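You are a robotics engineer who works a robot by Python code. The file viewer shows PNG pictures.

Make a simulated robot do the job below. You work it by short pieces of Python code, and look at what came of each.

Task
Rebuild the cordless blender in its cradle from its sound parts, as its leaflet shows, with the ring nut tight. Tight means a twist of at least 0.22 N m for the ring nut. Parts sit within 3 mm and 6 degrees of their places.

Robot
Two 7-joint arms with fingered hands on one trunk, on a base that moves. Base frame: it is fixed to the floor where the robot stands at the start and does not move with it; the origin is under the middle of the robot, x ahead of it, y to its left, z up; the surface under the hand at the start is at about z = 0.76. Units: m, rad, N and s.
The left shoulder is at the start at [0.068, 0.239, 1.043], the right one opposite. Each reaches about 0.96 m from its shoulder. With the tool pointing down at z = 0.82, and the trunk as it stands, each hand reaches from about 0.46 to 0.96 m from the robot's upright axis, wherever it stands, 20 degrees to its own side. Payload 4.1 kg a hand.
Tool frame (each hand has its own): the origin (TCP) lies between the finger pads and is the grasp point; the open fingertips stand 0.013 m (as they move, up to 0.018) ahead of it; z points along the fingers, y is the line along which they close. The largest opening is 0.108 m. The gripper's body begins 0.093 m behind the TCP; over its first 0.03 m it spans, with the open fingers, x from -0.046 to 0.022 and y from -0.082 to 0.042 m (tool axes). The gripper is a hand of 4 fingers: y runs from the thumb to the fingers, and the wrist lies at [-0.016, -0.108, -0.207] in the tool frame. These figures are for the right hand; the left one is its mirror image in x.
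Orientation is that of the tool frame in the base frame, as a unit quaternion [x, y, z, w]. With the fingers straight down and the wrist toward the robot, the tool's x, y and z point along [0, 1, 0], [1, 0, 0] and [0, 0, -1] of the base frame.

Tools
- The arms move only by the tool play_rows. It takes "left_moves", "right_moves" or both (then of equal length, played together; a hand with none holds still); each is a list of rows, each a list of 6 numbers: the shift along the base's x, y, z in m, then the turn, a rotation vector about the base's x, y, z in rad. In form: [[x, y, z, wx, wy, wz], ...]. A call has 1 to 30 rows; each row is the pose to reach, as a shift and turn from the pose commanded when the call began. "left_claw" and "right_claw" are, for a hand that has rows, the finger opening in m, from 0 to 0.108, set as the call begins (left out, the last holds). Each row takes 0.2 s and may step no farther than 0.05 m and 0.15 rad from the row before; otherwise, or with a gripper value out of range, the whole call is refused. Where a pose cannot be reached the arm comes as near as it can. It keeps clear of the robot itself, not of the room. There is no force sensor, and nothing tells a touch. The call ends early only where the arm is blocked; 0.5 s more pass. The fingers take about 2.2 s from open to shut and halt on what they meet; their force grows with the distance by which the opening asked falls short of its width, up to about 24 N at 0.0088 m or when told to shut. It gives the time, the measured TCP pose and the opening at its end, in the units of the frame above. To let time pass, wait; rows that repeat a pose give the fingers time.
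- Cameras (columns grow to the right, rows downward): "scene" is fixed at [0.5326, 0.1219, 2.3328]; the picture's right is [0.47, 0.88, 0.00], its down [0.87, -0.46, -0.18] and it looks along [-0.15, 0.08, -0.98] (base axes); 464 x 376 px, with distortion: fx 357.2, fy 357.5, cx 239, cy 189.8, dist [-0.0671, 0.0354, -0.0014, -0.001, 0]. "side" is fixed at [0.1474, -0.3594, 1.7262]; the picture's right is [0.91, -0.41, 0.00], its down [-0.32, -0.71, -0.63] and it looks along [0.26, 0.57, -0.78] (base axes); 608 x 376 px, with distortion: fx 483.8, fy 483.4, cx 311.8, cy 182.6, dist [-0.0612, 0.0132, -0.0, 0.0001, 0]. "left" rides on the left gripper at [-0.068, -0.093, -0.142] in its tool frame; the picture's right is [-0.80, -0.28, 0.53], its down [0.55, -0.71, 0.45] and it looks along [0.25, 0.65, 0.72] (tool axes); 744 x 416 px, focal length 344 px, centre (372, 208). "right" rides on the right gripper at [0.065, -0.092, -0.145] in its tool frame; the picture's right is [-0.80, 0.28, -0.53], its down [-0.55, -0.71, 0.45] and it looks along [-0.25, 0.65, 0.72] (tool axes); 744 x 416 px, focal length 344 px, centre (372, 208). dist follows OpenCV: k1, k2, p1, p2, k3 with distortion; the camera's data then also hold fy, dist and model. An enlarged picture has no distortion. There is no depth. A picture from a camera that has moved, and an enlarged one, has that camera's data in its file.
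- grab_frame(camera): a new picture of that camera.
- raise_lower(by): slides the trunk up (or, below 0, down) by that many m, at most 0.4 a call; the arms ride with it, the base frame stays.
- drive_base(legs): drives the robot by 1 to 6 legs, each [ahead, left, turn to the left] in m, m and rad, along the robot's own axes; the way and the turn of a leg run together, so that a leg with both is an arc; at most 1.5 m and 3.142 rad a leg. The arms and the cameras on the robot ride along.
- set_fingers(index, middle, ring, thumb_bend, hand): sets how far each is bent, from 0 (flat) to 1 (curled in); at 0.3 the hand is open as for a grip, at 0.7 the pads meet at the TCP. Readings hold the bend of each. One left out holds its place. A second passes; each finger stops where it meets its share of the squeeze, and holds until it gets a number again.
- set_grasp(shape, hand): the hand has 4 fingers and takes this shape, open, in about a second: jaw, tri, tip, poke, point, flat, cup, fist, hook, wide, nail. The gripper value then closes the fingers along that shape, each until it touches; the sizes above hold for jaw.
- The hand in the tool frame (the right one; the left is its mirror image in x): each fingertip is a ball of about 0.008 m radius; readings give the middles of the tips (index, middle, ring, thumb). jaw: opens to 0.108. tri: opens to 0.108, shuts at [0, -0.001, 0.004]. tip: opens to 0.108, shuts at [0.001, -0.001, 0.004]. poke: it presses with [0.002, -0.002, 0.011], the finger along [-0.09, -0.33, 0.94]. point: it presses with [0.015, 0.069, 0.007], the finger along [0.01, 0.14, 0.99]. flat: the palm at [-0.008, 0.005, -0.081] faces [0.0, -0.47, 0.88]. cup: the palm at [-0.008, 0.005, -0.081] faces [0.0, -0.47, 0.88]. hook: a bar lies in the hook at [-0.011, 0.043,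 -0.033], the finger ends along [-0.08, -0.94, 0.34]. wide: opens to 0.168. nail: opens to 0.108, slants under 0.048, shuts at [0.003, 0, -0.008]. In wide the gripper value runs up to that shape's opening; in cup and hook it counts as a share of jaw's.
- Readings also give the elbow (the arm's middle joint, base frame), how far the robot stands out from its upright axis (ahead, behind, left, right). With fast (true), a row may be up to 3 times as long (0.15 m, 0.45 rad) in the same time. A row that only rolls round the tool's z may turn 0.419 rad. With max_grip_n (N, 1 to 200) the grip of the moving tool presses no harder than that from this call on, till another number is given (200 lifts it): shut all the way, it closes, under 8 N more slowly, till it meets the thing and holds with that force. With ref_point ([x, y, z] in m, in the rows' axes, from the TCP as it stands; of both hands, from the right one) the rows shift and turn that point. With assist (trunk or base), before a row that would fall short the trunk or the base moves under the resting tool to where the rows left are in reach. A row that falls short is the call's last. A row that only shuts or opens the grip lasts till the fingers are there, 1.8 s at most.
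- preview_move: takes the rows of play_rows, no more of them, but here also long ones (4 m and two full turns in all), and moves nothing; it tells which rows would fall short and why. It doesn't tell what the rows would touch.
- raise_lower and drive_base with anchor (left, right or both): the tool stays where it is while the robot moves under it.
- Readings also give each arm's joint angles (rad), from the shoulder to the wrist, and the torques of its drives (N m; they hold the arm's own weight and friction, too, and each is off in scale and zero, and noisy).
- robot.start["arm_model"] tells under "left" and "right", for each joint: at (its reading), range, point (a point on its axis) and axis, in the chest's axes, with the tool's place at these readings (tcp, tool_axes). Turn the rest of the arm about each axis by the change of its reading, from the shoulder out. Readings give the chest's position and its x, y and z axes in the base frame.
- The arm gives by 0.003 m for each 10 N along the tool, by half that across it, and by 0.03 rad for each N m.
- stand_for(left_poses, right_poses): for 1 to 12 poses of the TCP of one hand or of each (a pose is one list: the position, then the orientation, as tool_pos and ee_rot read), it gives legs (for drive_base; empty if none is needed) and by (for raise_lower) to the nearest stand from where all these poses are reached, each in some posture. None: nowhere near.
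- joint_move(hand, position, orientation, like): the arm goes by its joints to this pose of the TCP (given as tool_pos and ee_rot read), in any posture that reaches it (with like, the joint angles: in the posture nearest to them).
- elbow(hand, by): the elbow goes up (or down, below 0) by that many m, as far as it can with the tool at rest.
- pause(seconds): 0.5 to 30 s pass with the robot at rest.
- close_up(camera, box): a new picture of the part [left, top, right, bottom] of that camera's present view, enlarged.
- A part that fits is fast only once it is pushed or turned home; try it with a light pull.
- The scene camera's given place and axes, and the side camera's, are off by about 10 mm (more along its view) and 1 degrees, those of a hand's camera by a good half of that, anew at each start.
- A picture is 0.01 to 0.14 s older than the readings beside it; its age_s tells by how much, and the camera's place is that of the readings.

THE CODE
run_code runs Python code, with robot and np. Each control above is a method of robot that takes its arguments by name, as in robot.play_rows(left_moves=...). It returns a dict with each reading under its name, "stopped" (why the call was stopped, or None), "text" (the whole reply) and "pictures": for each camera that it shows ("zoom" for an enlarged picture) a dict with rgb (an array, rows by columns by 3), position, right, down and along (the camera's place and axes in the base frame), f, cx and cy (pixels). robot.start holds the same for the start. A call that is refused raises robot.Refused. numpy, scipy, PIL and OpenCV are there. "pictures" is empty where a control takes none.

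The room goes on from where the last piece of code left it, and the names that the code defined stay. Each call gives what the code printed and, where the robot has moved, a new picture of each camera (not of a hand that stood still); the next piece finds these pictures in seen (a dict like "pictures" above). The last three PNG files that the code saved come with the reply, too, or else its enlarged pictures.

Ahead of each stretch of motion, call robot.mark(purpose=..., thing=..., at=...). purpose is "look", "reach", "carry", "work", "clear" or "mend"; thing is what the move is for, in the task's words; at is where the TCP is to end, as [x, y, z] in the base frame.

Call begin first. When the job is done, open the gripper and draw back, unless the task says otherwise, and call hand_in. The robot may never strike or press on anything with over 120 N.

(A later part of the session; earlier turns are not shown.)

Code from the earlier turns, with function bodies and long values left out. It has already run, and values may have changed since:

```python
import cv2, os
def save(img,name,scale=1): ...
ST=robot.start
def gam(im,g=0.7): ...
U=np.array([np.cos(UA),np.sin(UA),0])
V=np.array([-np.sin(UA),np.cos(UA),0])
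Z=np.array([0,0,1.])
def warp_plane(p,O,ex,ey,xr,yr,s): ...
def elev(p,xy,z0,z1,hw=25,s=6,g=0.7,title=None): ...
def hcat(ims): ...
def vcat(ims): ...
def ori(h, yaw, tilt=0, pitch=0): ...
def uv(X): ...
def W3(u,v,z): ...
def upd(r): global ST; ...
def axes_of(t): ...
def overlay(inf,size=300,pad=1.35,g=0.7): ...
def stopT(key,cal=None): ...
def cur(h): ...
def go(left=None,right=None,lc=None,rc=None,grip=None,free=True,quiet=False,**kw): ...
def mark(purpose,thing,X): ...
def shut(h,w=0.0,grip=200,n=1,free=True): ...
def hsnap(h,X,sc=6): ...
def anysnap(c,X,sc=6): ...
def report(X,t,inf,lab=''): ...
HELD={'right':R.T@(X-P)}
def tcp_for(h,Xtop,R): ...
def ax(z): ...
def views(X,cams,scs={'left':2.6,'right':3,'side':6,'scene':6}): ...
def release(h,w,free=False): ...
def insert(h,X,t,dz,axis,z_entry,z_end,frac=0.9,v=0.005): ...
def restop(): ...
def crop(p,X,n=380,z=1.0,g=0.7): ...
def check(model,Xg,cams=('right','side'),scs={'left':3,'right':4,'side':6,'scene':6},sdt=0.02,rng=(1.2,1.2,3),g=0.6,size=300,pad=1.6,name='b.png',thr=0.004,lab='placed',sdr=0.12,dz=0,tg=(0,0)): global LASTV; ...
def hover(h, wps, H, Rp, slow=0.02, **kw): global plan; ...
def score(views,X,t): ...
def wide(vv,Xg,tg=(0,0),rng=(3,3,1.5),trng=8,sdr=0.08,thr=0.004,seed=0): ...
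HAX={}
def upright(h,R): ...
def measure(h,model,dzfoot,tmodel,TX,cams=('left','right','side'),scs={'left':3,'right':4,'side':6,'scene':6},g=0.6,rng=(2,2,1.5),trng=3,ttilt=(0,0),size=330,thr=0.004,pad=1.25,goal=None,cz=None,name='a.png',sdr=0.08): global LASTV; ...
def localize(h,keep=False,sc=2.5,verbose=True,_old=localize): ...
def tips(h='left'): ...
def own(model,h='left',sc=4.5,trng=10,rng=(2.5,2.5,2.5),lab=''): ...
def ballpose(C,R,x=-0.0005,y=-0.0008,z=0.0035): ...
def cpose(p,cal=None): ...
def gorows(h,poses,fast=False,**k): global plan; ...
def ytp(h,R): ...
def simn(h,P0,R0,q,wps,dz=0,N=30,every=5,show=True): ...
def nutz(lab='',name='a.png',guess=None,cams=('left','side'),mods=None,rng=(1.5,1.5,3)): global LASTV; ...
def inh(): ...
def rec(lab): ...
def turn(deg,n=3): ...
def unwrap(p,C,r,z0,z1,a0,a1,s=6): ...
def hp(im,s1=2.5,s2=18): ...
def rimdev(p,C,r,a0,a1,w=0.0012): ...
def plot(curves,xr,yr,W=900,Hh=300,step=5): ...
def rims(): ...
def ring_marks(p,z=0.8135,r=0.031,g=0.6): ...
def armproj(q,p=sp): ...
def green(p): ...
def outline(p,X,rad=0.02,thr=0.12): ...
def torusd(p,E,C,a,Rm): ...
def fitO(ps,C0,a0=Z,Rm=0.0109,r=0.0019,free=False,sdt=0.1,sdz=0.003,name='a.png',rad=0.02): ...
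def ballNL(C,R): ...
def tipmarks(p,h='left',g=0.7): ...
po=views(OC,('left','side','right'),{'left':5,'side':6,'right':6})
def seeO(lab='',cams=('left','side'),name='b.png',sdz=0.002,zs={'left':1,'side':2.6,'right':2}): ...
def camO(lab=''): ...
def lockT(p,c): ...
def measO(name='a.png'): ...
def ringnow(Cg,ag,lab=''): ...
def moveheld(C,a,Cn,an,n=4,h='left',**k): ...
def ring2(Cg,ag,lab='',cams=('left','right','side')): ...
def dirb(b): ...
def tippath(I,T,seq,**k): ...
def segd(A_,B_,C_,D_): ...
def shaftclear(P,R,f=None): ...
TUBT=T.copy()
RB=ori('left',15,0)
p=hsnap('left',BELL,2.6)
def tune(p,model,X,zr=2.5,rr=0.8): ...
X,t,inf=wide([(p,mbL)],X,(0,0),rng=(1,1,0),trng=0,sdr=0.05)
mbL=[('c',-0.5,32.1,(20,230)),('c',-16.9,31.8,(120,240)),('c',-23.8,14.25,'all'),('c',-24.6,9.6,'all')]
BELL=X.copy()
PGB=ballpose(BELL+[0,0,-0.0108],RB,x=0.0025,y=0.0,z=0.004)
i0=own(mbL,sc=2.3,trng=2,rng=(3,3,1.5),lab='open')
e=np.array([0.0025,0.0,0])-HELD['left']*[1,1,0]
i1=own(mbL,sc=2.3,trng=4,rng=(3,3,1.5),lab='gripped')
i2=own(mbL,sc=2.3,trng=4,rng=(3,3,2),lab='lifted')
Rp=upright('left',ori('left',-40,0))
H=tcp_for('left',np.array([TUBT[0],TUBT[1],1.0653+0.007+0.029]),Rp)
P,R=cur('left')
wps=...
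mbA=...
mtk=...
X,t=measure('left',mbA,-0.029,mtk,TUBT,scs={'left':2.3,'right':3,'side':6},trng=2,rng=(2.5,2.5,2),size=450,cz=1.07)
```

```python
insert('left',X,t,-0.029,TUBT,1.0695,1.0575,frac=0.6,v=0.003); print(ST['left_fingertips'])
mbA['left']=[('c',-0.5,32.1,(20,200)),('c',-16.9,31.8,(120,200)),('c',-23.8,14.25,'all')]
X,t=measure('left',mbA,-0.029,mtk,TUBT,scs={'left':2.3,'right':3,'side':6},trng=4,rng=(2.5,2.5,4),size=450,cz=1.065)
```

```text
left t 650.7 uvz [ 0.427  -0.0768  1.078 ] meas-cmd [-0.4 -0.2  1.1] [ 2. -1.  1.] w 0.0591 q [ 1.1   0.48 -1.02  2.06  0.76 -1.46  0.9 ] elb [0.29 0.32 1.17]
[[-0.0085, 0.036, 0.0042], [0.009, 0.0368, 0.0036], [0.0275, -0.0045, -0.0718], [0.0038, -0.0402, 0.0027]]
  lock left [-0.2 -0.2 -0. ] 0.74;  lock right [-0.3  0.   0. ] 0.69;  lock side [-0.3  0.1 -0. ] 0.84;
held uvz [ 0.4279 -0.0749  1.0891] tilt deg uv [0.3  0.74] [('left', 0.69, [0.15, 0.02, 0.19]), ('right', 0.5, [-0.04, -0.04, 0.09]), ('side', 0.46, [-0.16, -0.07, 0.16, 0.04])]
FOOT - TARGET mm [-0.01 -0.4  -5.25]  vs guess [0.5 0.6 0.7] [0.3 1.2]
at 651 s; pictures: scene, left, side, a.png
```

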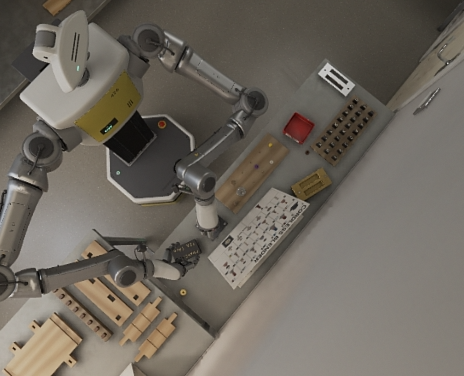

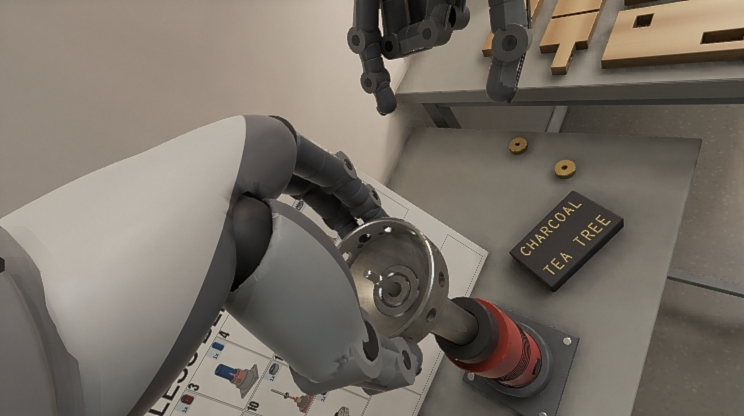

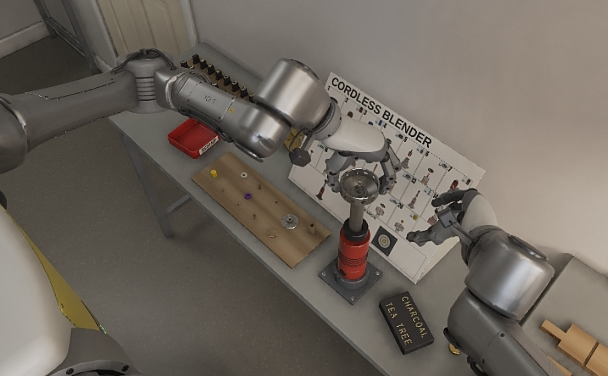

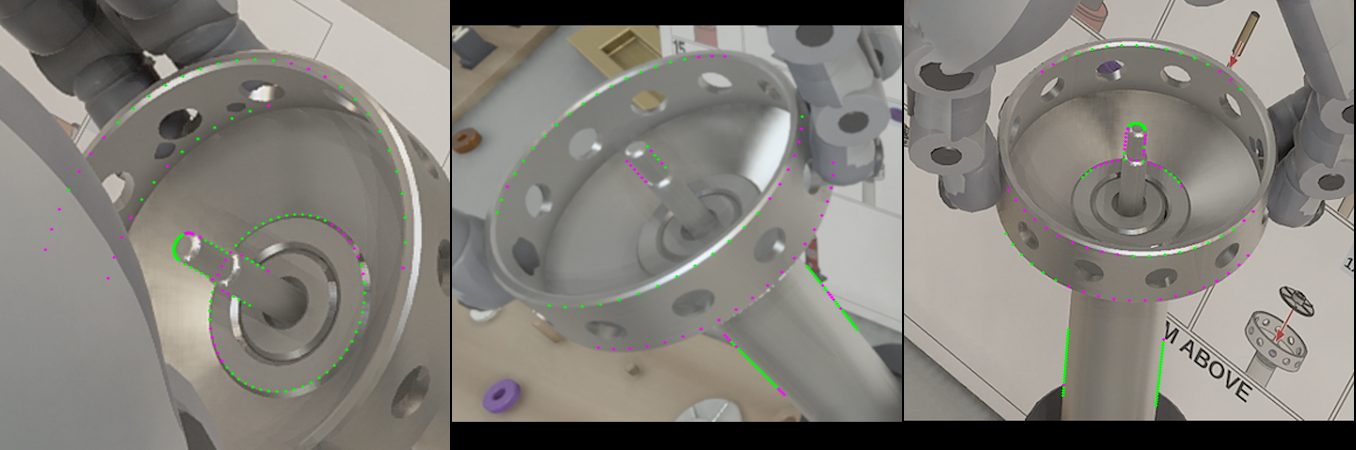

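```python
P,R=cur('left')
gorows('left',[(P+[0,0,-0.001],R),(P+[0,0,-0.002],R),(P+[0,0,-0.002],R),(P+[0,0,0.0002],R)],free=False)
PCL=W3(0.405,0.04,1.12); RCL=ori('left',-35,10)
mark('clear','bell guard',PCL)
release('left',0.082)
P,R=cur('left')
go(left=[(P+[0,0,0.04],R),(PCL+W3(0.01,-0.05,0.015),ori('left',-38,5)),(PCL,RCL)],vmax=0.03,v0=0.008,v1=0.012,rnd=0.015,grip=200)
localize('left'); localize('right',verbose=False)
mbP={'left':[('c',-0.5,32.1,(90,270)),('c',-16.9,31.8,(120,240)),('c',-23.8,14.25,(90,270))],'right':[('c',-0.5,32.1,(100,260)),('c',-16.9,31.8,(130,230)),('c',-23.8,14.25,(120,240))],'side':[('c',-0.5,32.1,(100,260)),('c',-16.9,31.8,(130,230)),('c',-23.8,14.25,(100,260))],'scene':[('c',-0.5,33.8,'all'),('c',-0.3,31.7,'all')]}
BP,t=check(mbP,X,cams=('left','right','side','scene'),scs={'left':4,'right':3.5,'side':6,'scene':6},rng=(1.5,1.5,1.5),size=400,pad=1.25,name='a.png',dz=-0.01,sdt=0.04)
SG=W3(0.412,0.254,0.774); WG=W3(0.4506,0.3137,0.772); BLG=W3(0.432,0.123,0.778); CPG=W3(0.3975,0.37,0.785)
save(vcat([hcat([crop(anysnap(c,G,6),G,300,z,0.7) for G in (SG,WG,BLG,CPG)]) for c,z in (('side',2.8),('right',2.2))]),'b.png')
```

```text
left t 652.0 uvz [ 0.427  -0.0768  1.0782] meas-cmd [-0.2 -0.2  0.8] [ 2. -1. -1.] w 0.0593 q [ 1.1   0.48 -1.02  2.06  0.76 -1.46  0.9 ] elb [0.28 0.32 1.17]
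left t 653.6 uvz [ 0.427  -0.0768  1.0782] meas-cmd [-0.4  0.2  0. ] [2. 1. 1.] w 0.0839 q [ 1.1   0.48 -1.02  2.06  0.76 -1.46  0.9 ] elb [0.29 0.32 1.17]
left t 655.5 uvz [0.4055 0.0402 1.1197] meas-cmd [ 0.7  0.3 -0.4] [ 4. -0. -3.] w 0.084 q [ 0.95  0.77 -0.77  2.27  1.01 -1.44  0.91] elb [0.24 0.43 1.18]
localize left 104 d uvz mm [ 0.6  0.3 -0.6] [-0.7  0.1 -0.2] rms 0.17
placed uvz [ 0.4282 -0.0748  1.0886] tilt deg uv [ 0.78 -0.31] [('left', 0.85, [-0.02, -0.3, 0.35]), ('right', 0.76, [0.16, -0.42, 0.16]), ('side', 0.74, [-0.14, -0.34, 0.05]), ('scene', 0.81, [0.04, 0.09])]
at 655 s; pictures: scene, left, side, a.png, b.png
```

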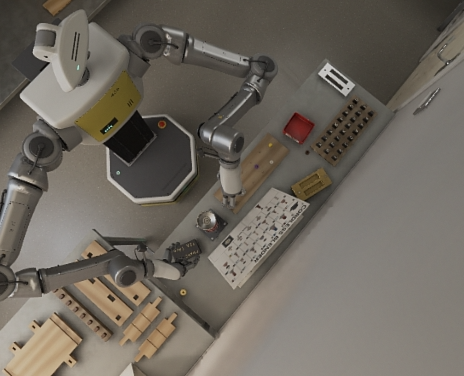

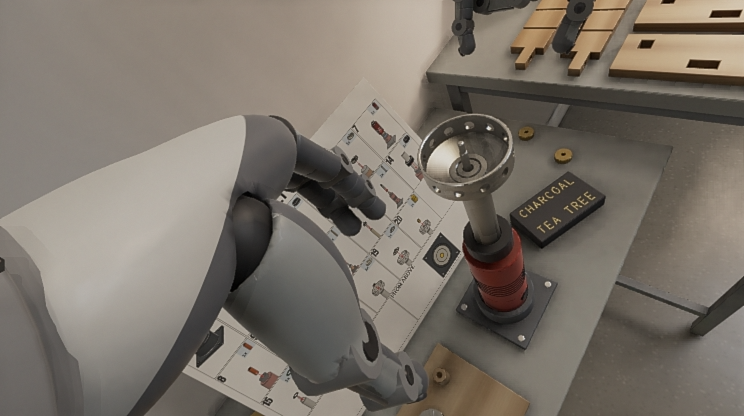

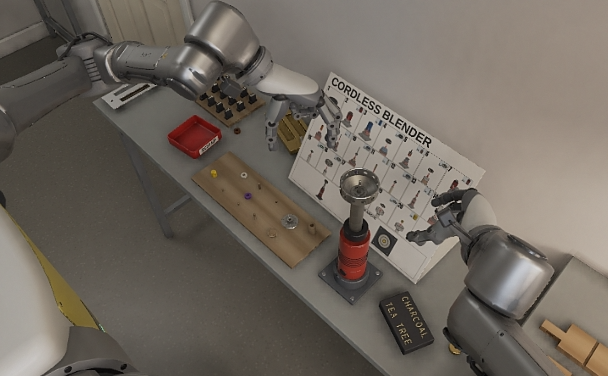

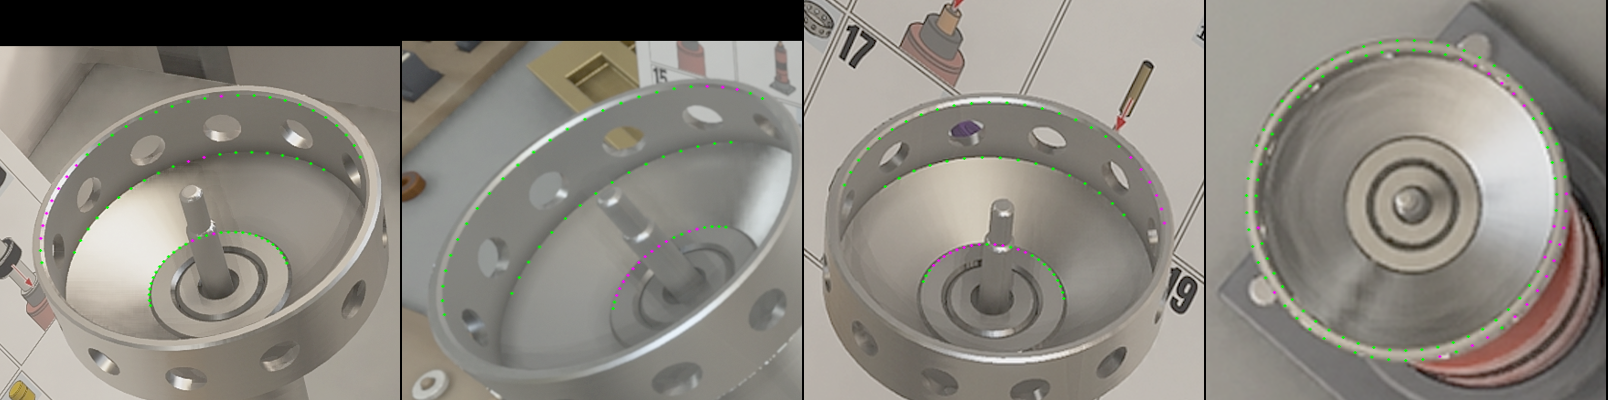

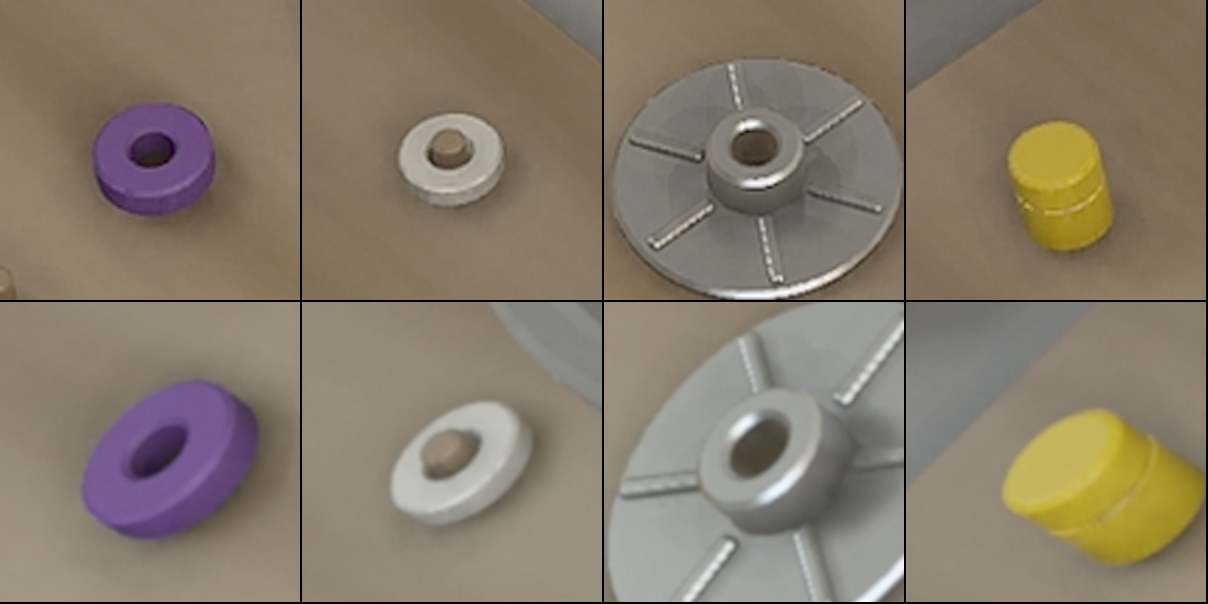

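```python
def fitpart(G,mods,lab,rng=(3,3,2.5),sdr=0.3):
    vs=views(G,('side','right','scene'),{'side':6,'right':6,'scene':6}); vv=[(vs[c],mods if c!='scene' else [m for m in mods if m[3]=='all' or m[1]==0]) for c in vs]
    X,t,inf=wide(vv,G,(0,0),rng=rng,trng=0,sdr=sdr); report(X,t,inf,lab); return X,inf,vs
ims=[]
SG,inf,vs=fitpart(SG,[('c',-0.5,8.9,(90,270)),('c',0,3.5,'all'),('c',-5.8,8.9,(-70,70))],'seal'); ims.append([overlay(i,250,1.4,0.7) for i in inf]+[cv2.resize(elev(vs['right'],SG,0.755,0.79,hw=17.5,s=10),(250,250))])
WG,inf,vs=fitpart(WG,[('c',-0.5,7.9,(90,270)),('c',0,3.5,(-100,100)),('c',-3.3,7.9,(-70,70))],'washer'); ims.append([overlay(i,250,1.4,0.7) for i in inf]+[cv2.resize(elev(vs['right'],WG,0.755,0.79,hw=17.5,s=10),(250,250))])
BLG,inf,vs=fitpart(BLG,[('c',-0.5,7.0,(90,270)),('c',0,3.6,'all'),('c',-8,21,(100,260)),('c',-10,21,(-70,70)),('c',-7.7,7,(-70,70))],'blade'); ims.append([overlay(i,250,1.2,0.7) for i in inf]+[cv2.resize(elev(vs['right'],BLG,0.745,0.795,hw=25,s=8),(250,250))])
CPG,inf,vs=fitpart(CPG,[('c',-0.5,6.9,(90,270)),('s',-15,-2,6.9),('c',-17,6.9,(-70,70))],'cap'); ims.append([overlay(i,250,1.4,0.7) for i in inf]+[cv2.resize(elev(vs['right'],CPG,0.76,0.795,hw=17.5,s=10),(250,250))])
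save(vcat([hcat(r) for r in ims]),'a.png')
```

```text
seal uvz [0.4126 0.2542 0.7732] tilt deg uv [0. 0.] [('side', 0.96, [0.39, -0.12, -0.77]), ('right', 0.89, [0.19, -0.27, -0.64]), ('scene', 1.0, [-0.31])]
washer uvz [0.4504 0.3141 0.7714] tilt deg uv [0. 0.] [('side', 0.93, [0.07, 0.1, -0.06]), ('right', 0.97, [0.09, 0.11, 0.27]), ('scene', 1.0, [0.17])]
blade uvz [0.4329 0.1239 0.7768] tilt deg uv [-0.  0.] [('side', 0.89, [-0.04, -0.24, 0.01, -0.45, -0.37]), ('right', 0.68, [-0.13, -0.34, -0.0, 0.67, -0.19]), ('scene', 0.61, [-0.83])]
Traceback (most recent call last):
  File "code288", line 8, in <module>
    CPG,inf,vs=fitpart(CPG,[('c',-0.5,6.9,(90,270)),('s',-15,-2,6.9),('c',-17,6.9,(-70,70))],'cap'); ims.append([overlay(i,250,1.4,0.7) for i in inf]+[cv2.resize(elev(vs['right'],CPG,0.76,0.795,hw=17.5,s=10),(250,250))])
               ~~~~~~~^^^^^^^^^^^^^^^^^^^^^^^^^^^^^^^^^^^^^^^^^^^^^^^^^^^^^^^^^^^^^^^^^^^^^^^^^^^^^
  File "code288", line 3, in fitpart
    X,t,inf=wide(vv,G,(0,0),rng=rng,trng=0,sdr=sdr); report(X,t,inf,lab); return X,inf,vs
            ~~~~^^^^^^^^^^^^^^^^^^^^^^^^^^^^^^^^^^^
  File "code77", line 12, in wide
    r=differential_evolution(lambda y:-score(vv,(c+s*y)[:3],(c+s*y)[3:])+0.01*(y@y),[(-1,1)]*5,popsize=14,maxiter=45,seed=seed,polish=False,tol=1e-3,mutation=(0.4,0.9),recombination=0.9)
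RuntimeError: The map-like callable must be of the form f(func, iterable), returning a sequence of numbers the same length as 'iterable'
at 655 s; pictures: 4339_zoom.png, 4341_zoom.png, 4343_zoom.png
```

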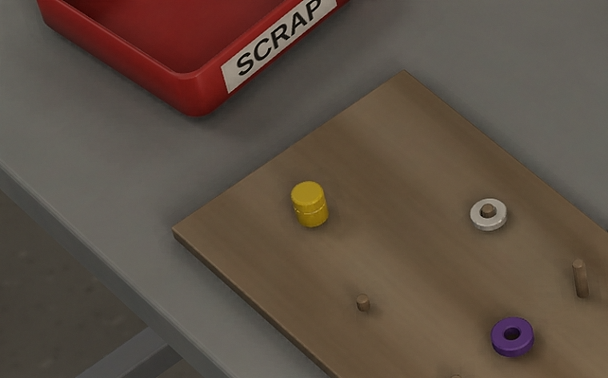

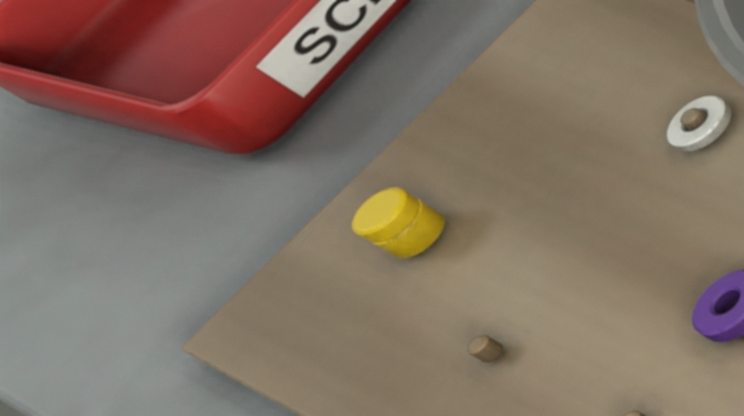

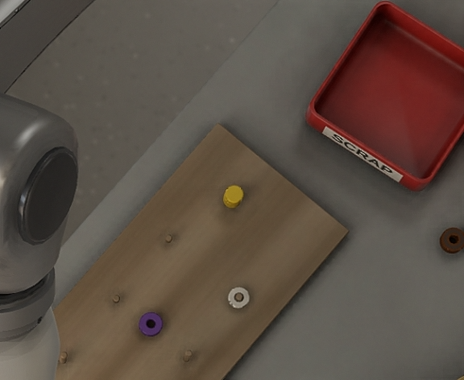

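```python
CPG,inf,vs=fitpart(CPG,[('c',0,6.5,(90,270)),('s',-15,-2,6.9),('c',-17,6.9,(-70,70))],'cap'); ims.append([overlay(i,250,1.4,0.7) for i in inf]+[cv2.resize(elev(vs['right'],CPG,0.76,0.795,hw=17.5,s=10),(250,250))])
save(vcat([hcat(r) for r in ims]),'a.png')
def topuv(p,X,hw=25,s=8,g=0.7):
    im=gam(warp_plane(p,X,-V,U,(-hw,hw),(-hw,hw),s),g).copy(); n=im.shape[0]//2
    for a in range(0,360,15):
        d=np.array([-np.sin(np.radians(a)),-np.cos(np.radians(a))]); q0=(n+d*n*0.93).astype(int); q1=(n+d*n).astype(int); cv2.line(im,tuple(q0),tuple(q1),(255,0,0) if a%45 else (0,255,0),1)
    return im
save(hcat([topuv(anysnap('side',BLG,6),BLG+[0,0,-0.0065],24,9),topuv(anysnap('right',BLG,6),BLG+[0,0,-0.0065],24,9),topuv(po['left'],W3(0.3799,0.1283,0.776),16,13.5) if False else topuv(anysnap('right',SG,6),SG,12,18)]),'b.png')
```

```text
cap uvz [0.3972 0.371  0.7831] tilt deg uv [0. 0.] [('side', 0.68, [0.32, -0.13, -0.11]), ('right', 0.81, [0.16, -0.16, -0.27]), ('scene', 1.0, [0.08])]
at 655 s; pictures: a.png, b.png
```

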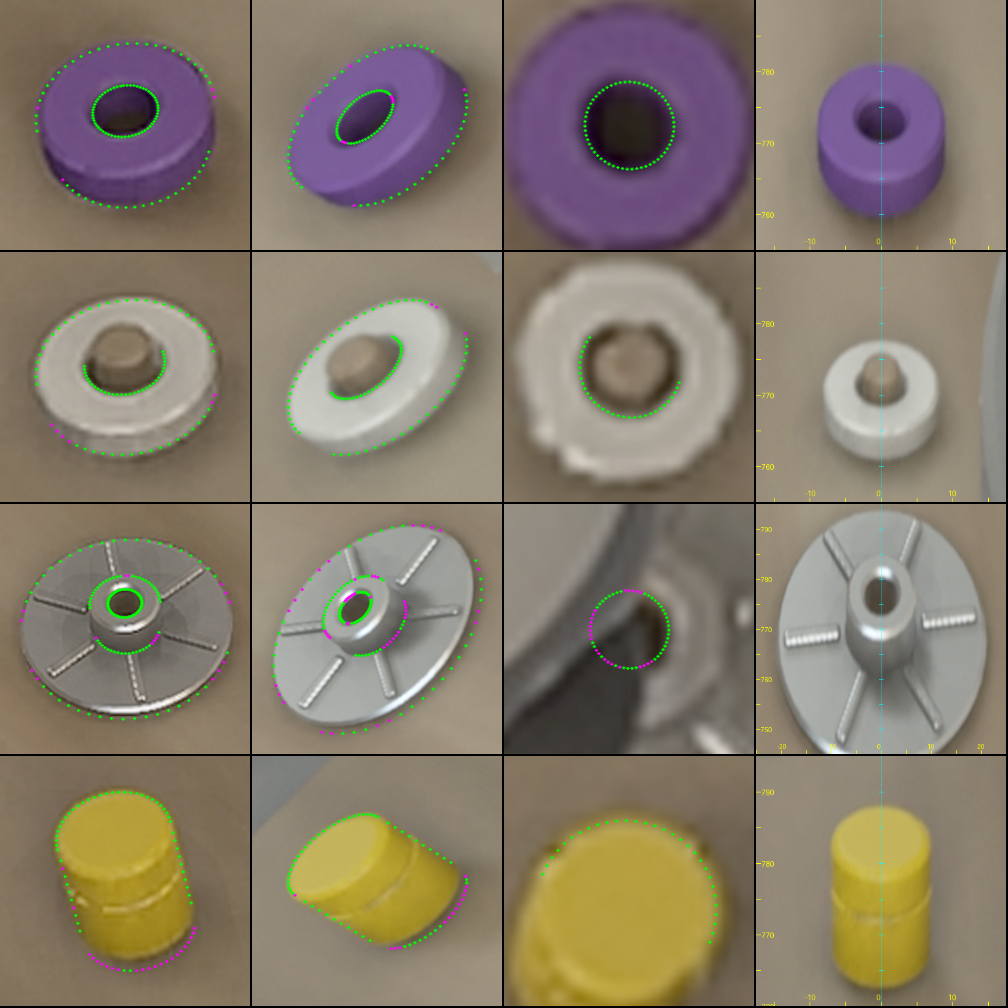

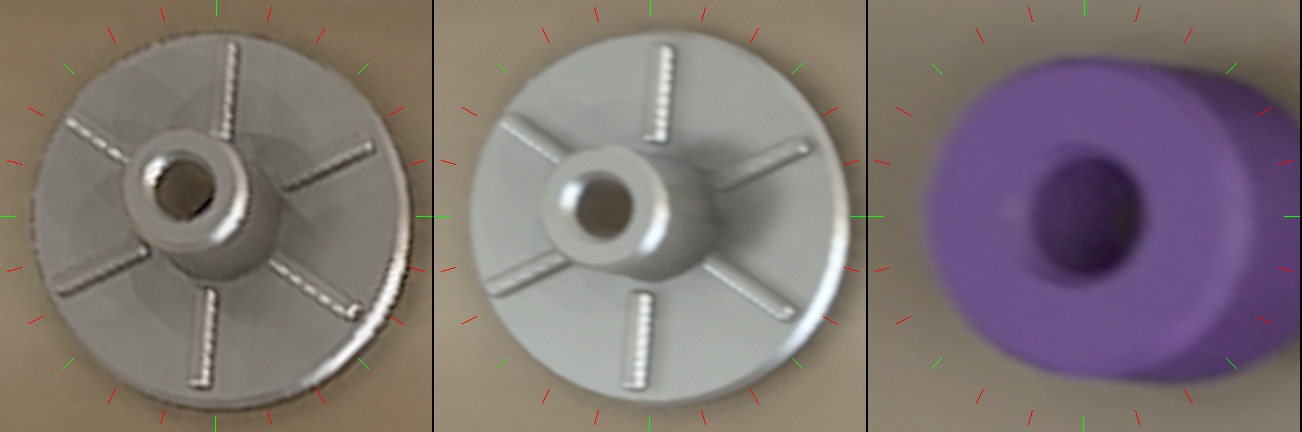

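```python
RS=ori('left',-45,0)
def ballNL(C,R): return ballpose(C,R,x=-0.0012,y=0.0,z=-0.0087)
PGS=ballNL(np.array([SG[0],SG[1],0.7745]),RS)
mark('reach','purple seal',PGS)
upd(robot.set_grasp(shape='nail',hand='left')); restop()
hover('left',[(W3(0.405,0.20,0.93),ori('left',-42,3))],PGS+[0,0,0.016],RS,slow=0.012,lc=0.028,grip=200,vmax=0.04,rnd=0.04)
print(ST['left_fingertips']); localize('left')
mseal=[('c',-0.5,9.05,(90,270)),('c',-0.3,3.3,'all'),('c',-4.8,9.0,(-60,60))]
p=hsnap('left',SG,6); psd=anysnap('side',SG,6)
X,t,inf=wide([(p,mseal),(psd,mseal)],SG,(0,0),rng=(2.5,2.5,1),trng=0,sdr=0.15); report(X,t,inf,'seal')
P,R=stopT(('left',ST['t'])); f=np.array(ST['left_fingertips']); print('balls mid - seal',(uv(P+R@(f[0]+f[3])/2-X)*1e3).round(1))
save(hcat([overlay(i,400,2.6,0.7) for i in inf]),'a.png')
```

```text
left t 660.4 uvz [0.4134 0.256  0.7813] meas-cmd [-0.1  1.  -0.5] [3. 0. 0.] w 0.0276 q [ 0.39  0.94 -0.91  1.82  0.83 -0.69  0.08] elb [0.07 0.52 1.08]
[[-0.002, 0.0213, -0.0069], [0.0101, -0.0038, -0.0511], [0.0266, -0.0087, -0.0602], [-0.0002, -0.0225, -0.0089]]
localize left 34 d uvz mm [ 0.1  0.9 -0.9] [-1.5 -0.   1. ] rms 0.28
seal uvz [0.4126 0.2544 0.7736] tilt deg uv [0. 0.] [('left', 0.99, [0.01, 0.06, 0.04]), ('side', 1.0, [0.1, 0.08, -0.04])]
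balls mid - seal [-0.3  2.2 14.7]
at 660 s; pictures: scene, left, side, a.png
```

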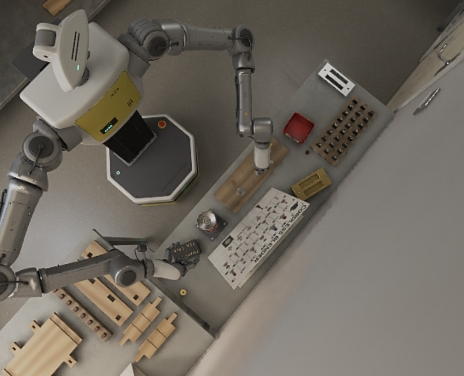

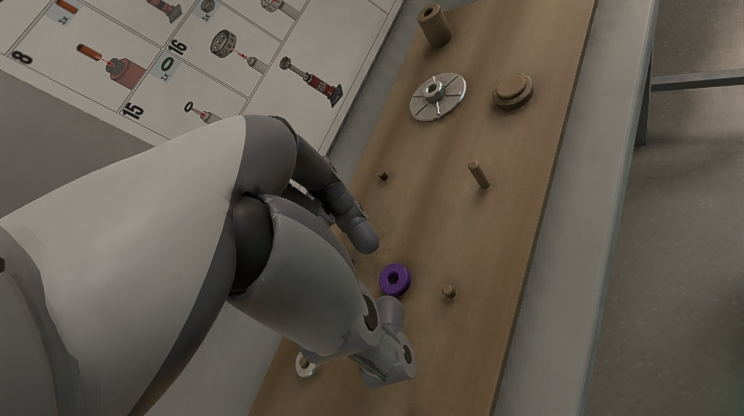

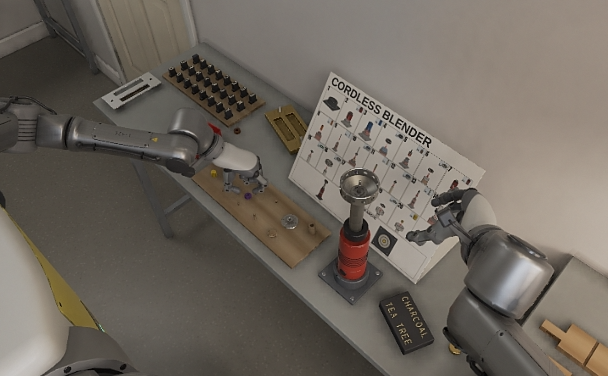

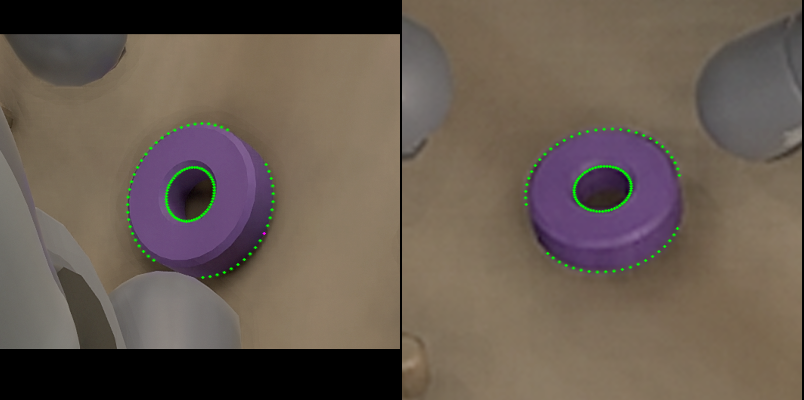

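```python
SG=X.copy(); B=P+R@(f[0]+f[3])/2; d=np.array([SG[0],SG[1],0.7740])-B; P,R=cur('left')
go(left=[(P+d*[1,1,0.5],R),(P+d,R)],vmax=0.005,v0=0.004,v1=0.002,acc=0.003,rnd=0.002,free=False); tips()
def seeP(model,Xg,ag=Z,lab='',cams=('left','side'),trng=12,rng=(3,3,2),name='a.png',pad=2.4):
    localize('left',verbose=False); vs=views(Xg,cams,{'left':6,'side':6,'right':6}); get=lambda c: model[c] if isinstance(model,dict) else model
    X,t,inf=wide([(vs[c],get(c)) for c in cams],Xg,ag[:2]/ag[2],rng=rng,trng=trng,sdr=0.04); report(X,t,inf,lab); a=axes_of(t)[2]
    P,R=stopT(('left',ST['t'])); f=np.array(ST['left_fingertips']); HELD['left']=R.T@(X-P); HAX['left']=R.T@a
    print('   in hand',(HELD['left']*1e3).round(1),HAX['left'].round(3),'rel balls',((HELD['left']-(f[0]+f[3])/2)*1e3).round(1),'dist %.1f'%((f[0][1]-f[3][1])*1e3),'ball z',[round(float((P+R@x)[2]),4) for x in (f[0],f[3])])
    if name: save(hcat([overlay(i,400,pad,0.7) for i in inf]),name)
    return X,a
X,a=seeP(mseal,SG,lab='open',trng=0,name=None)
shut('left',0.0,5,n=2,free=False); tips()
X,a=seeP(mseal,SG,lab='gripped')
```

```text
left t 661.5 uvz [0.4137 0.2538 0.767 ] meas-cmd [ 0.7 -0.3  1.6] [-2. -2.  1.] w 0.0279 q [ 0.39  0.91 -0.91  1.79  0.82 -0.68  0.07] elb [0.06 0.51 1.08]
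   tips [-0.0021, 0.0217, -0.0076] [-0.0002, -0.0225, -0.0089] dist 0.0442 bend [0.69, 0.93, 0.95, 0.29] tq [12.38 12.41  6.36  3.8  -0.76  0.43 -0.07]
open uvz [0.4127 0.2544 0.7733] tilt deg uv [0. 0.] [('left', 0.88, [0.05, 0.08, 0.02]), ('side', 0.94, [-0.03, 0.04, 0.02])]
   in hand [-0.9 -1.9 -4.9] [ 0.002  0.001 -1.   ] rel balls [ 0.3 -1.5  3.4] dist 44.2 ball z [0.7761, 0.7773]
left t 662.8 uvz [0.4137 0.2538 0.767 ] meas-cmd [ 0.9 -0.7  1.5] [-2. -2.  1.] w 0.0121 q [ 0.39  0.91 -0.92  1.79  0.82 -0.68  0.07] elb [0.06 0.51 1.08]
   tips [-0.0027, 0.0151, -0.0077] [-0.0012, -0.0134, -0.009] dist 0.0285 bend [0.72, 0.95, 0.96, 0.29] tq [12.42 13.    7.02  4.24 -0.83  0.3   0.01]
gripped uvz [0.4151 0.2513 0.7738] tilt deg uv [-0.67 -4.41] [('left', 0.61, [-0.03, 0.04, -0.05]), ('side', 0.87, [-0.05, -0.02, -0.02])]
   in hand [-1.2  1.4 -5.4] [-0.061  0.047 -0.997] rel balls [0.7 0.5 2.9] dist 28.5 ball z [0.776, 0.7773]
at 663 s; pictures: scene, left, side, a.png
```

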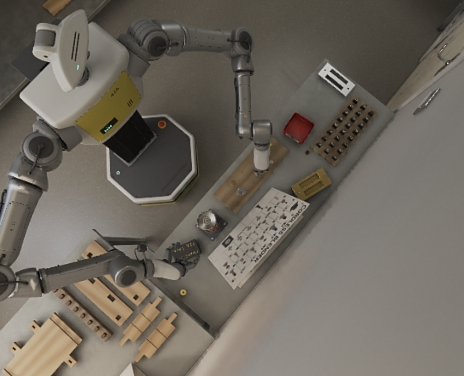

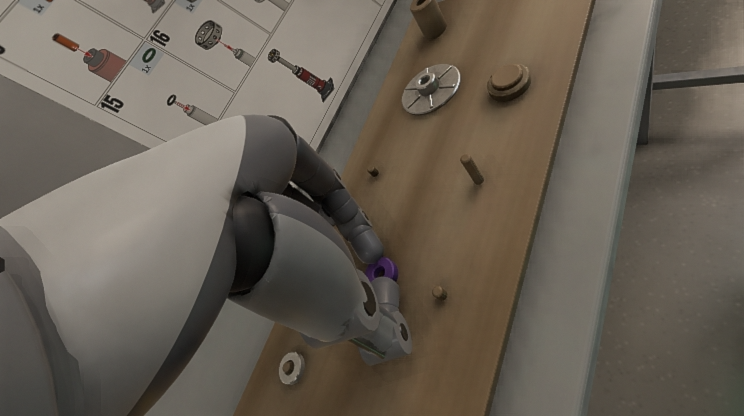

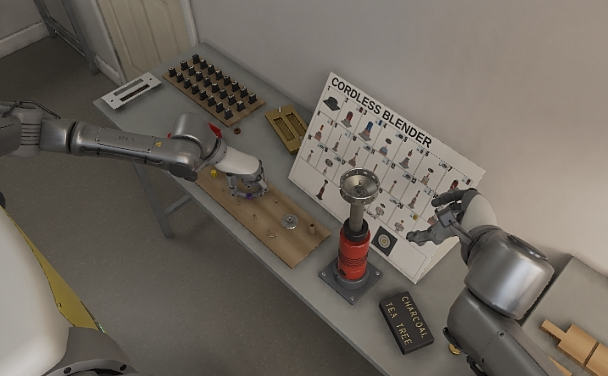

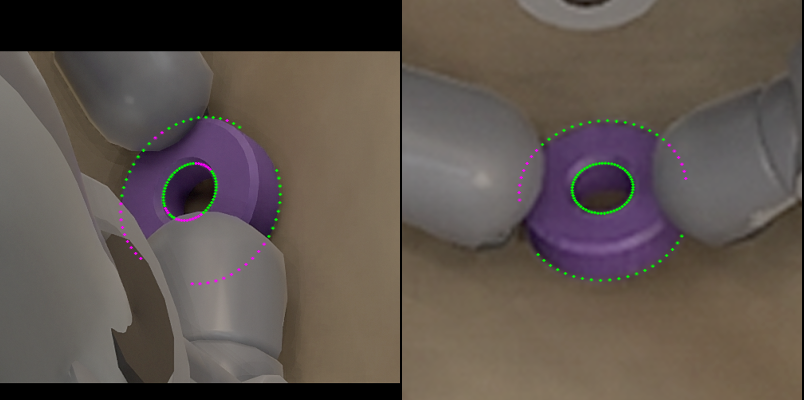

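```python
mark('carry','purple seal',ax(1.085))
msL={'left':[('c',-0.5,9.05,(70,150)),('c',-0.3,3.3,(60,300)),('c',-4.8,9.0,(30,90))],'side':[('c',-0.5,9.05,(140,220)),('c',-0.3,3.3,'all'),('c',-4.8,9.0,(-50,50))]}
P,R=cur('left')
gorows('left',[(P+[0,0,z],R) for z in (0.0015,0.0035,0.0055,0.007)],free=False); tips()
P,R=stopT(('left',ST['t'])); X,a=seeP(msL,P+R@HELD['left']+[0,0,-0.001],lab='lifted',rng=(3,3,4.5))
```

```text
left t 664.1 uvz [0.4137 0.2538 0.774 ] meas-cmd [ 0.8 -1.  -0.8] [-2.  2.  1.] w 0.011 q [ 0.39  0.92 -0.91  1.8   0.82 -0.69  0.08] elb [0.07 0.52 1.08]
   tips [-0.0031, 0.014, -0.0083] [-0.001, -0.0121, -0.0087] dist 0.0261 bend [0.72, 0.99, 1.0, 0.29] tq [14.18 14.34  7.56  4.14 -0.91  1.   -0.06]
lifted uvz [0.4146 0.2518 0.7774] tilt deg uv [-5.18 -0.57] [('left', 0.79, [-0.01, 0.06, 0.01]), ('side', 0.95, [-0.0, 0.03, -0.01])]
   in hand [-1.   1.2 -3.8] [-0.07  -0.058 -0.996] rel balls [1.  0.3 4.7] dist 26.1 ball z [0.7818, 0.7823]
at 664 s; pictures: scene, left, side, a.png
```

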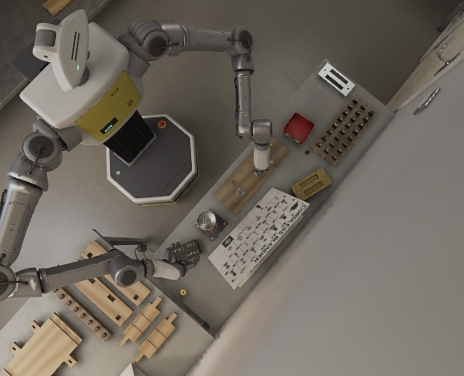

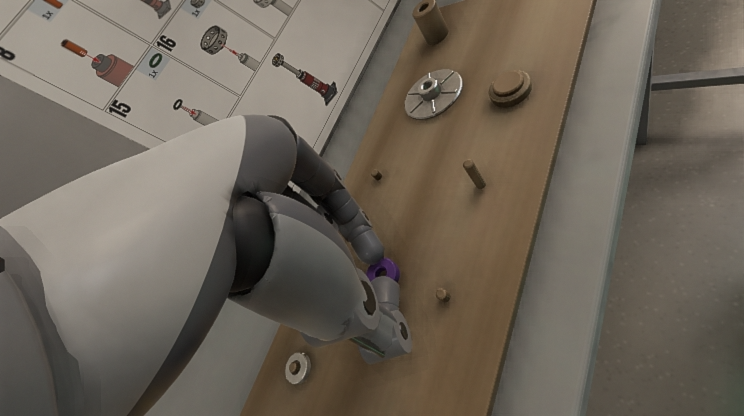

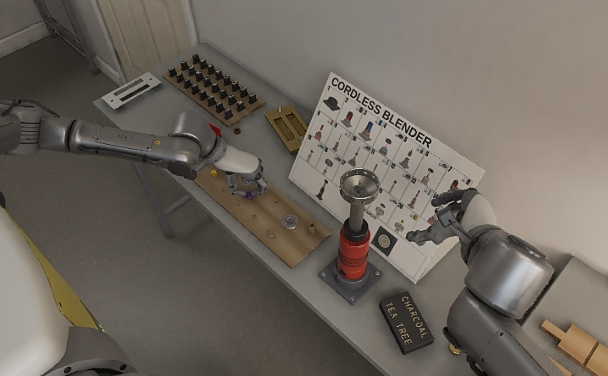

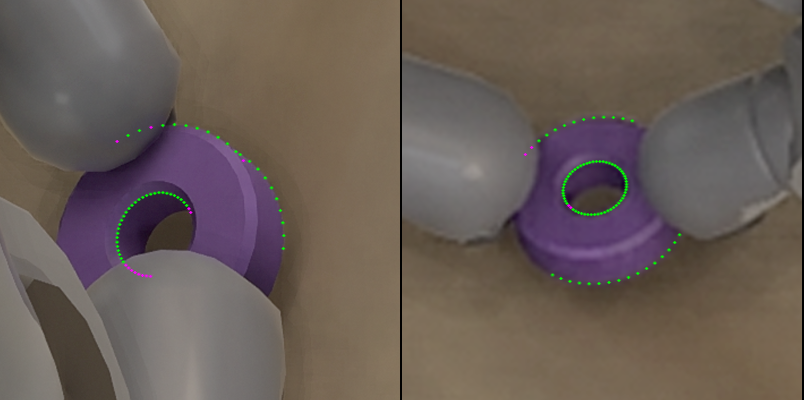

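```python
def camP(model,lab='',name='a.png',trng=6):
    P,R=stopT(('left',ST['t'])); Xg=P+R@HELD['left']; ag=R@HAX['left']; p=hsnap('left',Xg,6)
    X,t,inf=wide([(p,model)],Xg,ag[:2]/ag[2],rng=(2,2,1.5),trng=trng,sdr=0.02); a=axes_of(t)[2]; o,Rc=cpose(p); d=Rc.T@(X-o)
    print('  ',lab,'t',ST['t'],'image pos mm at 165:',(d[:2]/d[2]*165).round(2),'depth %.1f'%(d[2]*1e3),'axis tool',(R.T@a).round(3),'in hand',(R.T@(X-P)*1e3).round(2),'inl %.2f'%inf[0]['frac'])
    if name: save(overlay(inf[0],400,2.2,0.7),name)
    return X,a,p
_,_,p0=camP(msL['left'],'before')
P,R=cur('left')
gorows('left',[(P+[0,0,z],R) for z in np.linspace(0.001,0.008,7)]); tips()
X,a,p1=camP(msL['left'],'after')
```

```text
before t 664.1 image pos mm at 165: [ 3.98 31.43] depth 180.8 axis tool [-0.064 -0.021 -0.998] in hand [-1.2   0.96 -4.44] inl 0.79
left t 665.9 uvz [0.4133 0.2531 0.7819] meas-cmd [-0.7 -1.4 -0.2] [-2. -1.  0.] w 0.0103 q [ 0.39  0.93 -0.9   1.83  0.82 -0.7   0.09] elb [0.06 0.52 1.08]
   tips [-0.002, 0.014, -0.0086] [-0.001, -0.0121, -0.0087] dist 0.0261 bend [0.72, 0.99, 1.0, 0.29] tq [14.45 13.56  8.52  3.99 -0.84  0.76 -0.07]
   after t 665.9 image pos mm at 165: [ 3.93 31.42] depth 180.9 axis tool [-0.055 -0.016 -0.998] in hand [-1.16  1.   -4.43] inl 0.83
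at 666 s; pictures: scene, left, side, a.png
```

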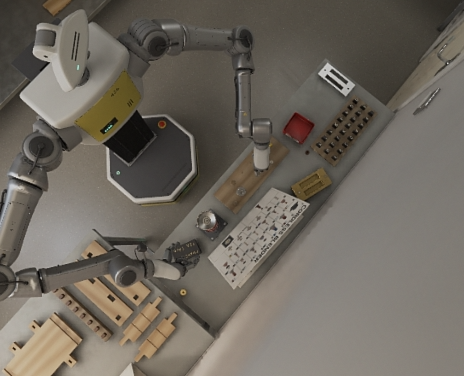

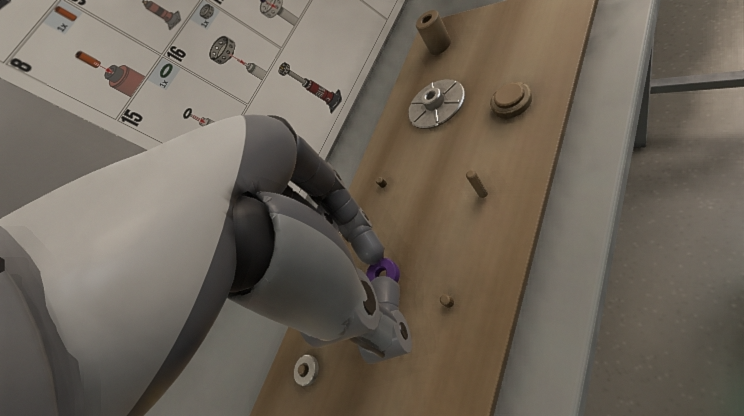

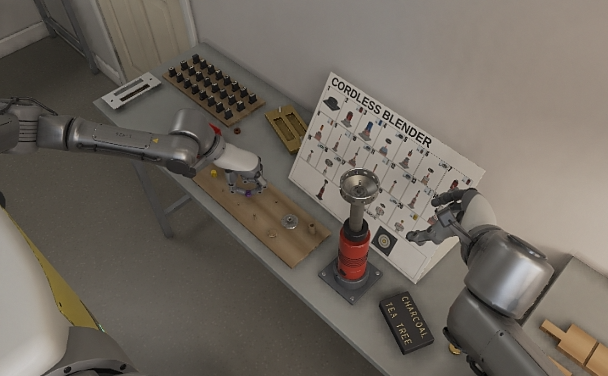

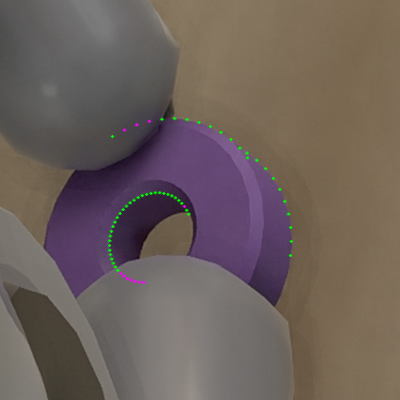

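```python
HELD['left']=np.array([-0.0011,0.0011,-0.0042]); HAX['left']=np.array([-0.062,-0.028,-0.9977])
SH=np.array([BP[0],BP[1],1.0950]); 
def tohover(top,Rp,**k):
    H=tcp_for('left',np.array([SH[0],SH[1],top]),Rp); P,R=cur('left')
    wps=[(P+W3(0.002,0,0.04),R),((P+H)/2*[1,1,0]+[0,0,1.02]+W3(0,0.02,0),Rp),(H+W3(0,0.045,0.028),Rp),(H+[0,0,0.028],Rp),(H,Rp)]
    go(left=wps,vmax=0.036,v0=0.006,v1=0.003,rnd=0.016,acc=0.008,**k)
Rp=upright('left',ori('left',-42,3)); print(ytp('left',Rp))
tohover(1.1065,Rp); tips()
mshT={'left':[('s',-10,-1.5,2.3),('s',-24,-13.5,2.95),('c',-6.9,32.1,(100,220))],'right':[('s',-10,-1.5,2.3),('s',-24,-13.5,2.95),('c',-6.9,32.1,(-70,70)),('c',-30.2,14.25,(120,240))],'side':[('s',-10,-1.5,2.3),('s',-24,-13.5,2.95),('c',-6.9,32.1,(-70,70)),('c',-30.2,14.25,(100,260))]}
msA={'left':msL['left'],'side':msL['side'],'right':[('c',-0.5,9.05,(140,220)),('c',-0.3,3.3,'all'),('c',-4.8,9.0,(-50,50))]}
X,t=measure('left',msA,-0.0053,mshT,SH,scs={'left':4,'right':4.5,'side':6},trng=4,rng=(2.5,2.5,2),size=450,cz=1.09)
save(hcat([crop(LASTV[c],SH+[0,0,0.003],416,z,0.7) for c,z in (('left',1.3),('right',1.3),('side',2.2))]),'b.png')
```

```text
(-42, 4, -2)
left t 671.1 uvz [ 0.4283 -0.0733  1.1024] meas-cmd [0.5 0.1 0.2] [-7. -1.  3.] w 0.01 q [ 1.11  0.49 -0.94  2.04  0.9  -1.46  0.85] elb [0.29 0.32 1.18]
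   tips [-0.0015, 0.0132, -0.0069] [-0.002, -0.0116, -0.009] dist 0.0248 bend [0.72, 0.99, 1.0, 0.29] tq [20.82  6.49  9.12  2.57 -1.31  0.58 -0.02]
  lock left [ 0.3 -0.4 -0.1] 0.4;  lock right [-0.3  0.1  0.2] 0.67;  lock side [-0.4 -0.3  0.1] 0.63;
held uvz [ 0.4293 -0.0753  1.1052] tilt deg uv [-0.53 -8.16] [('left', 0.78, [-0.01, -0.15, 0.13]), ('right', 0.97, [0.02, 0.03, 0.02]), ('side', 0.47, [0.16, -0.15, -0.12])]
FOOT - TARGET mm [1.15 0.33 4.9 ]  vs guess [ 1.1 -0.8 -1.6] [ 2.5 -8.3]
at 671 s; pictures: scene, left, side, a.png, b.png
```

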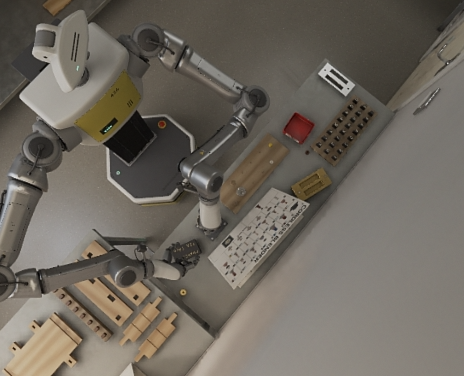

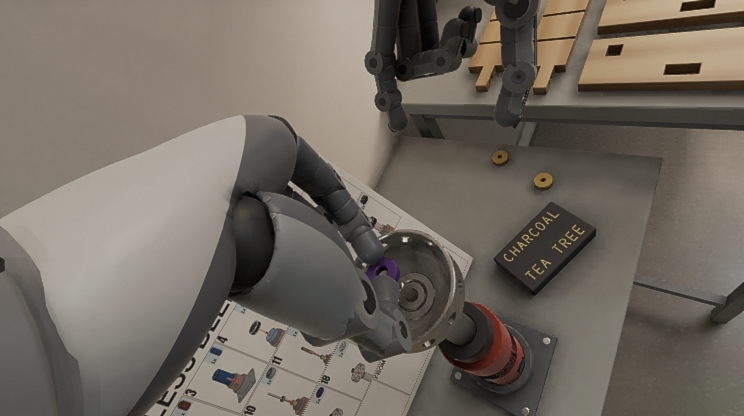

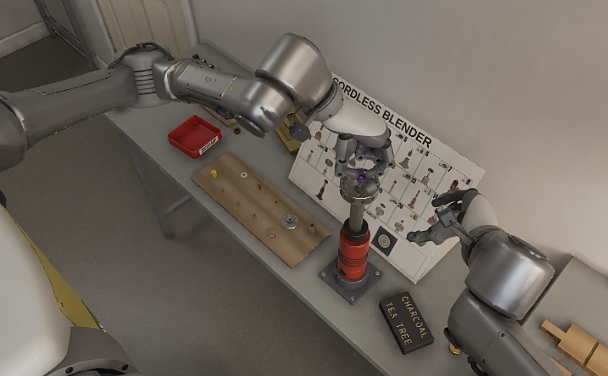

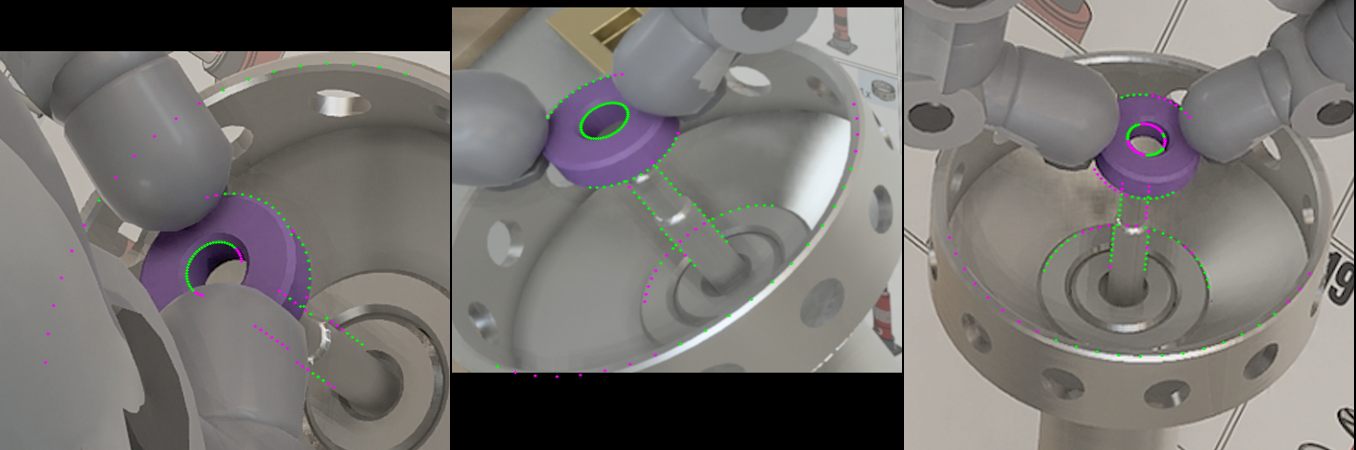

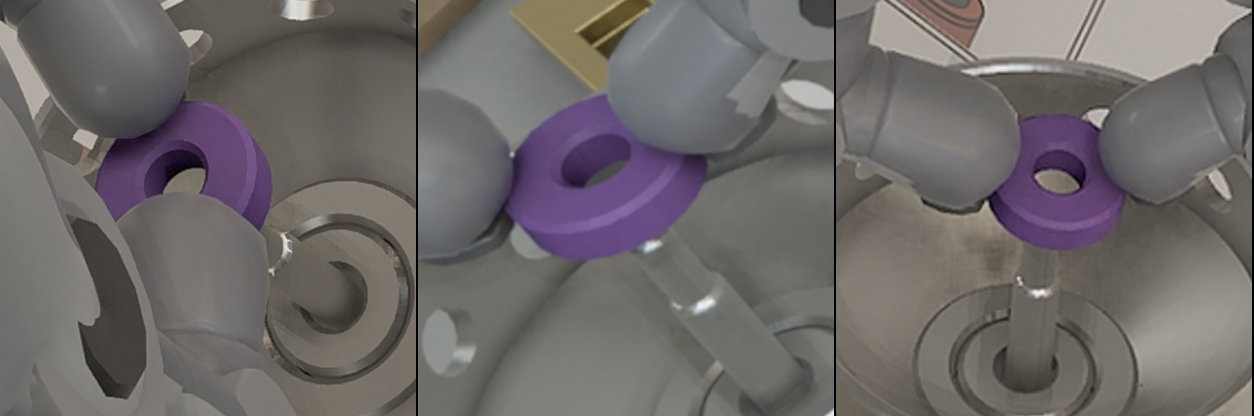

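```python
X,t=measure('left',msA,-0.0053,mshT,SH,scs={'left':4,'right':4.5,'side':6},trng=7,rng=(1.5,1.5,1.5),size=450,cz=1.09); print(HELD['left']*1e3,HAX['left'])
```

```text
lock left [ 0.2 -0.1  0.1] 0.4;  lock right [-0.3  0.1  0.2] 0.64;  lock side [-0.4 -0.3  0.1] 0.63;
held uvz [ 0.4292 -0.0755  1.1053] tilt deg uv [-0.39 -8.27] [('left', 0.78, [0.01, -0.18, 0.17]), ('right', 0.97, [0.01, 0.03, 0.01]), ('side', 0.47, [0.18, -0.14, -0.15])]
FOOT - TARGET mm [1.06 0.16 5.06]  vs guess [-0.1 -0.2  0.2] [ 0.2 -0.1]
[-1.0233  2.5269 -2.8223] [-0.1801  0.066  -0.9814]
at 671 s; pictures: a.png
```

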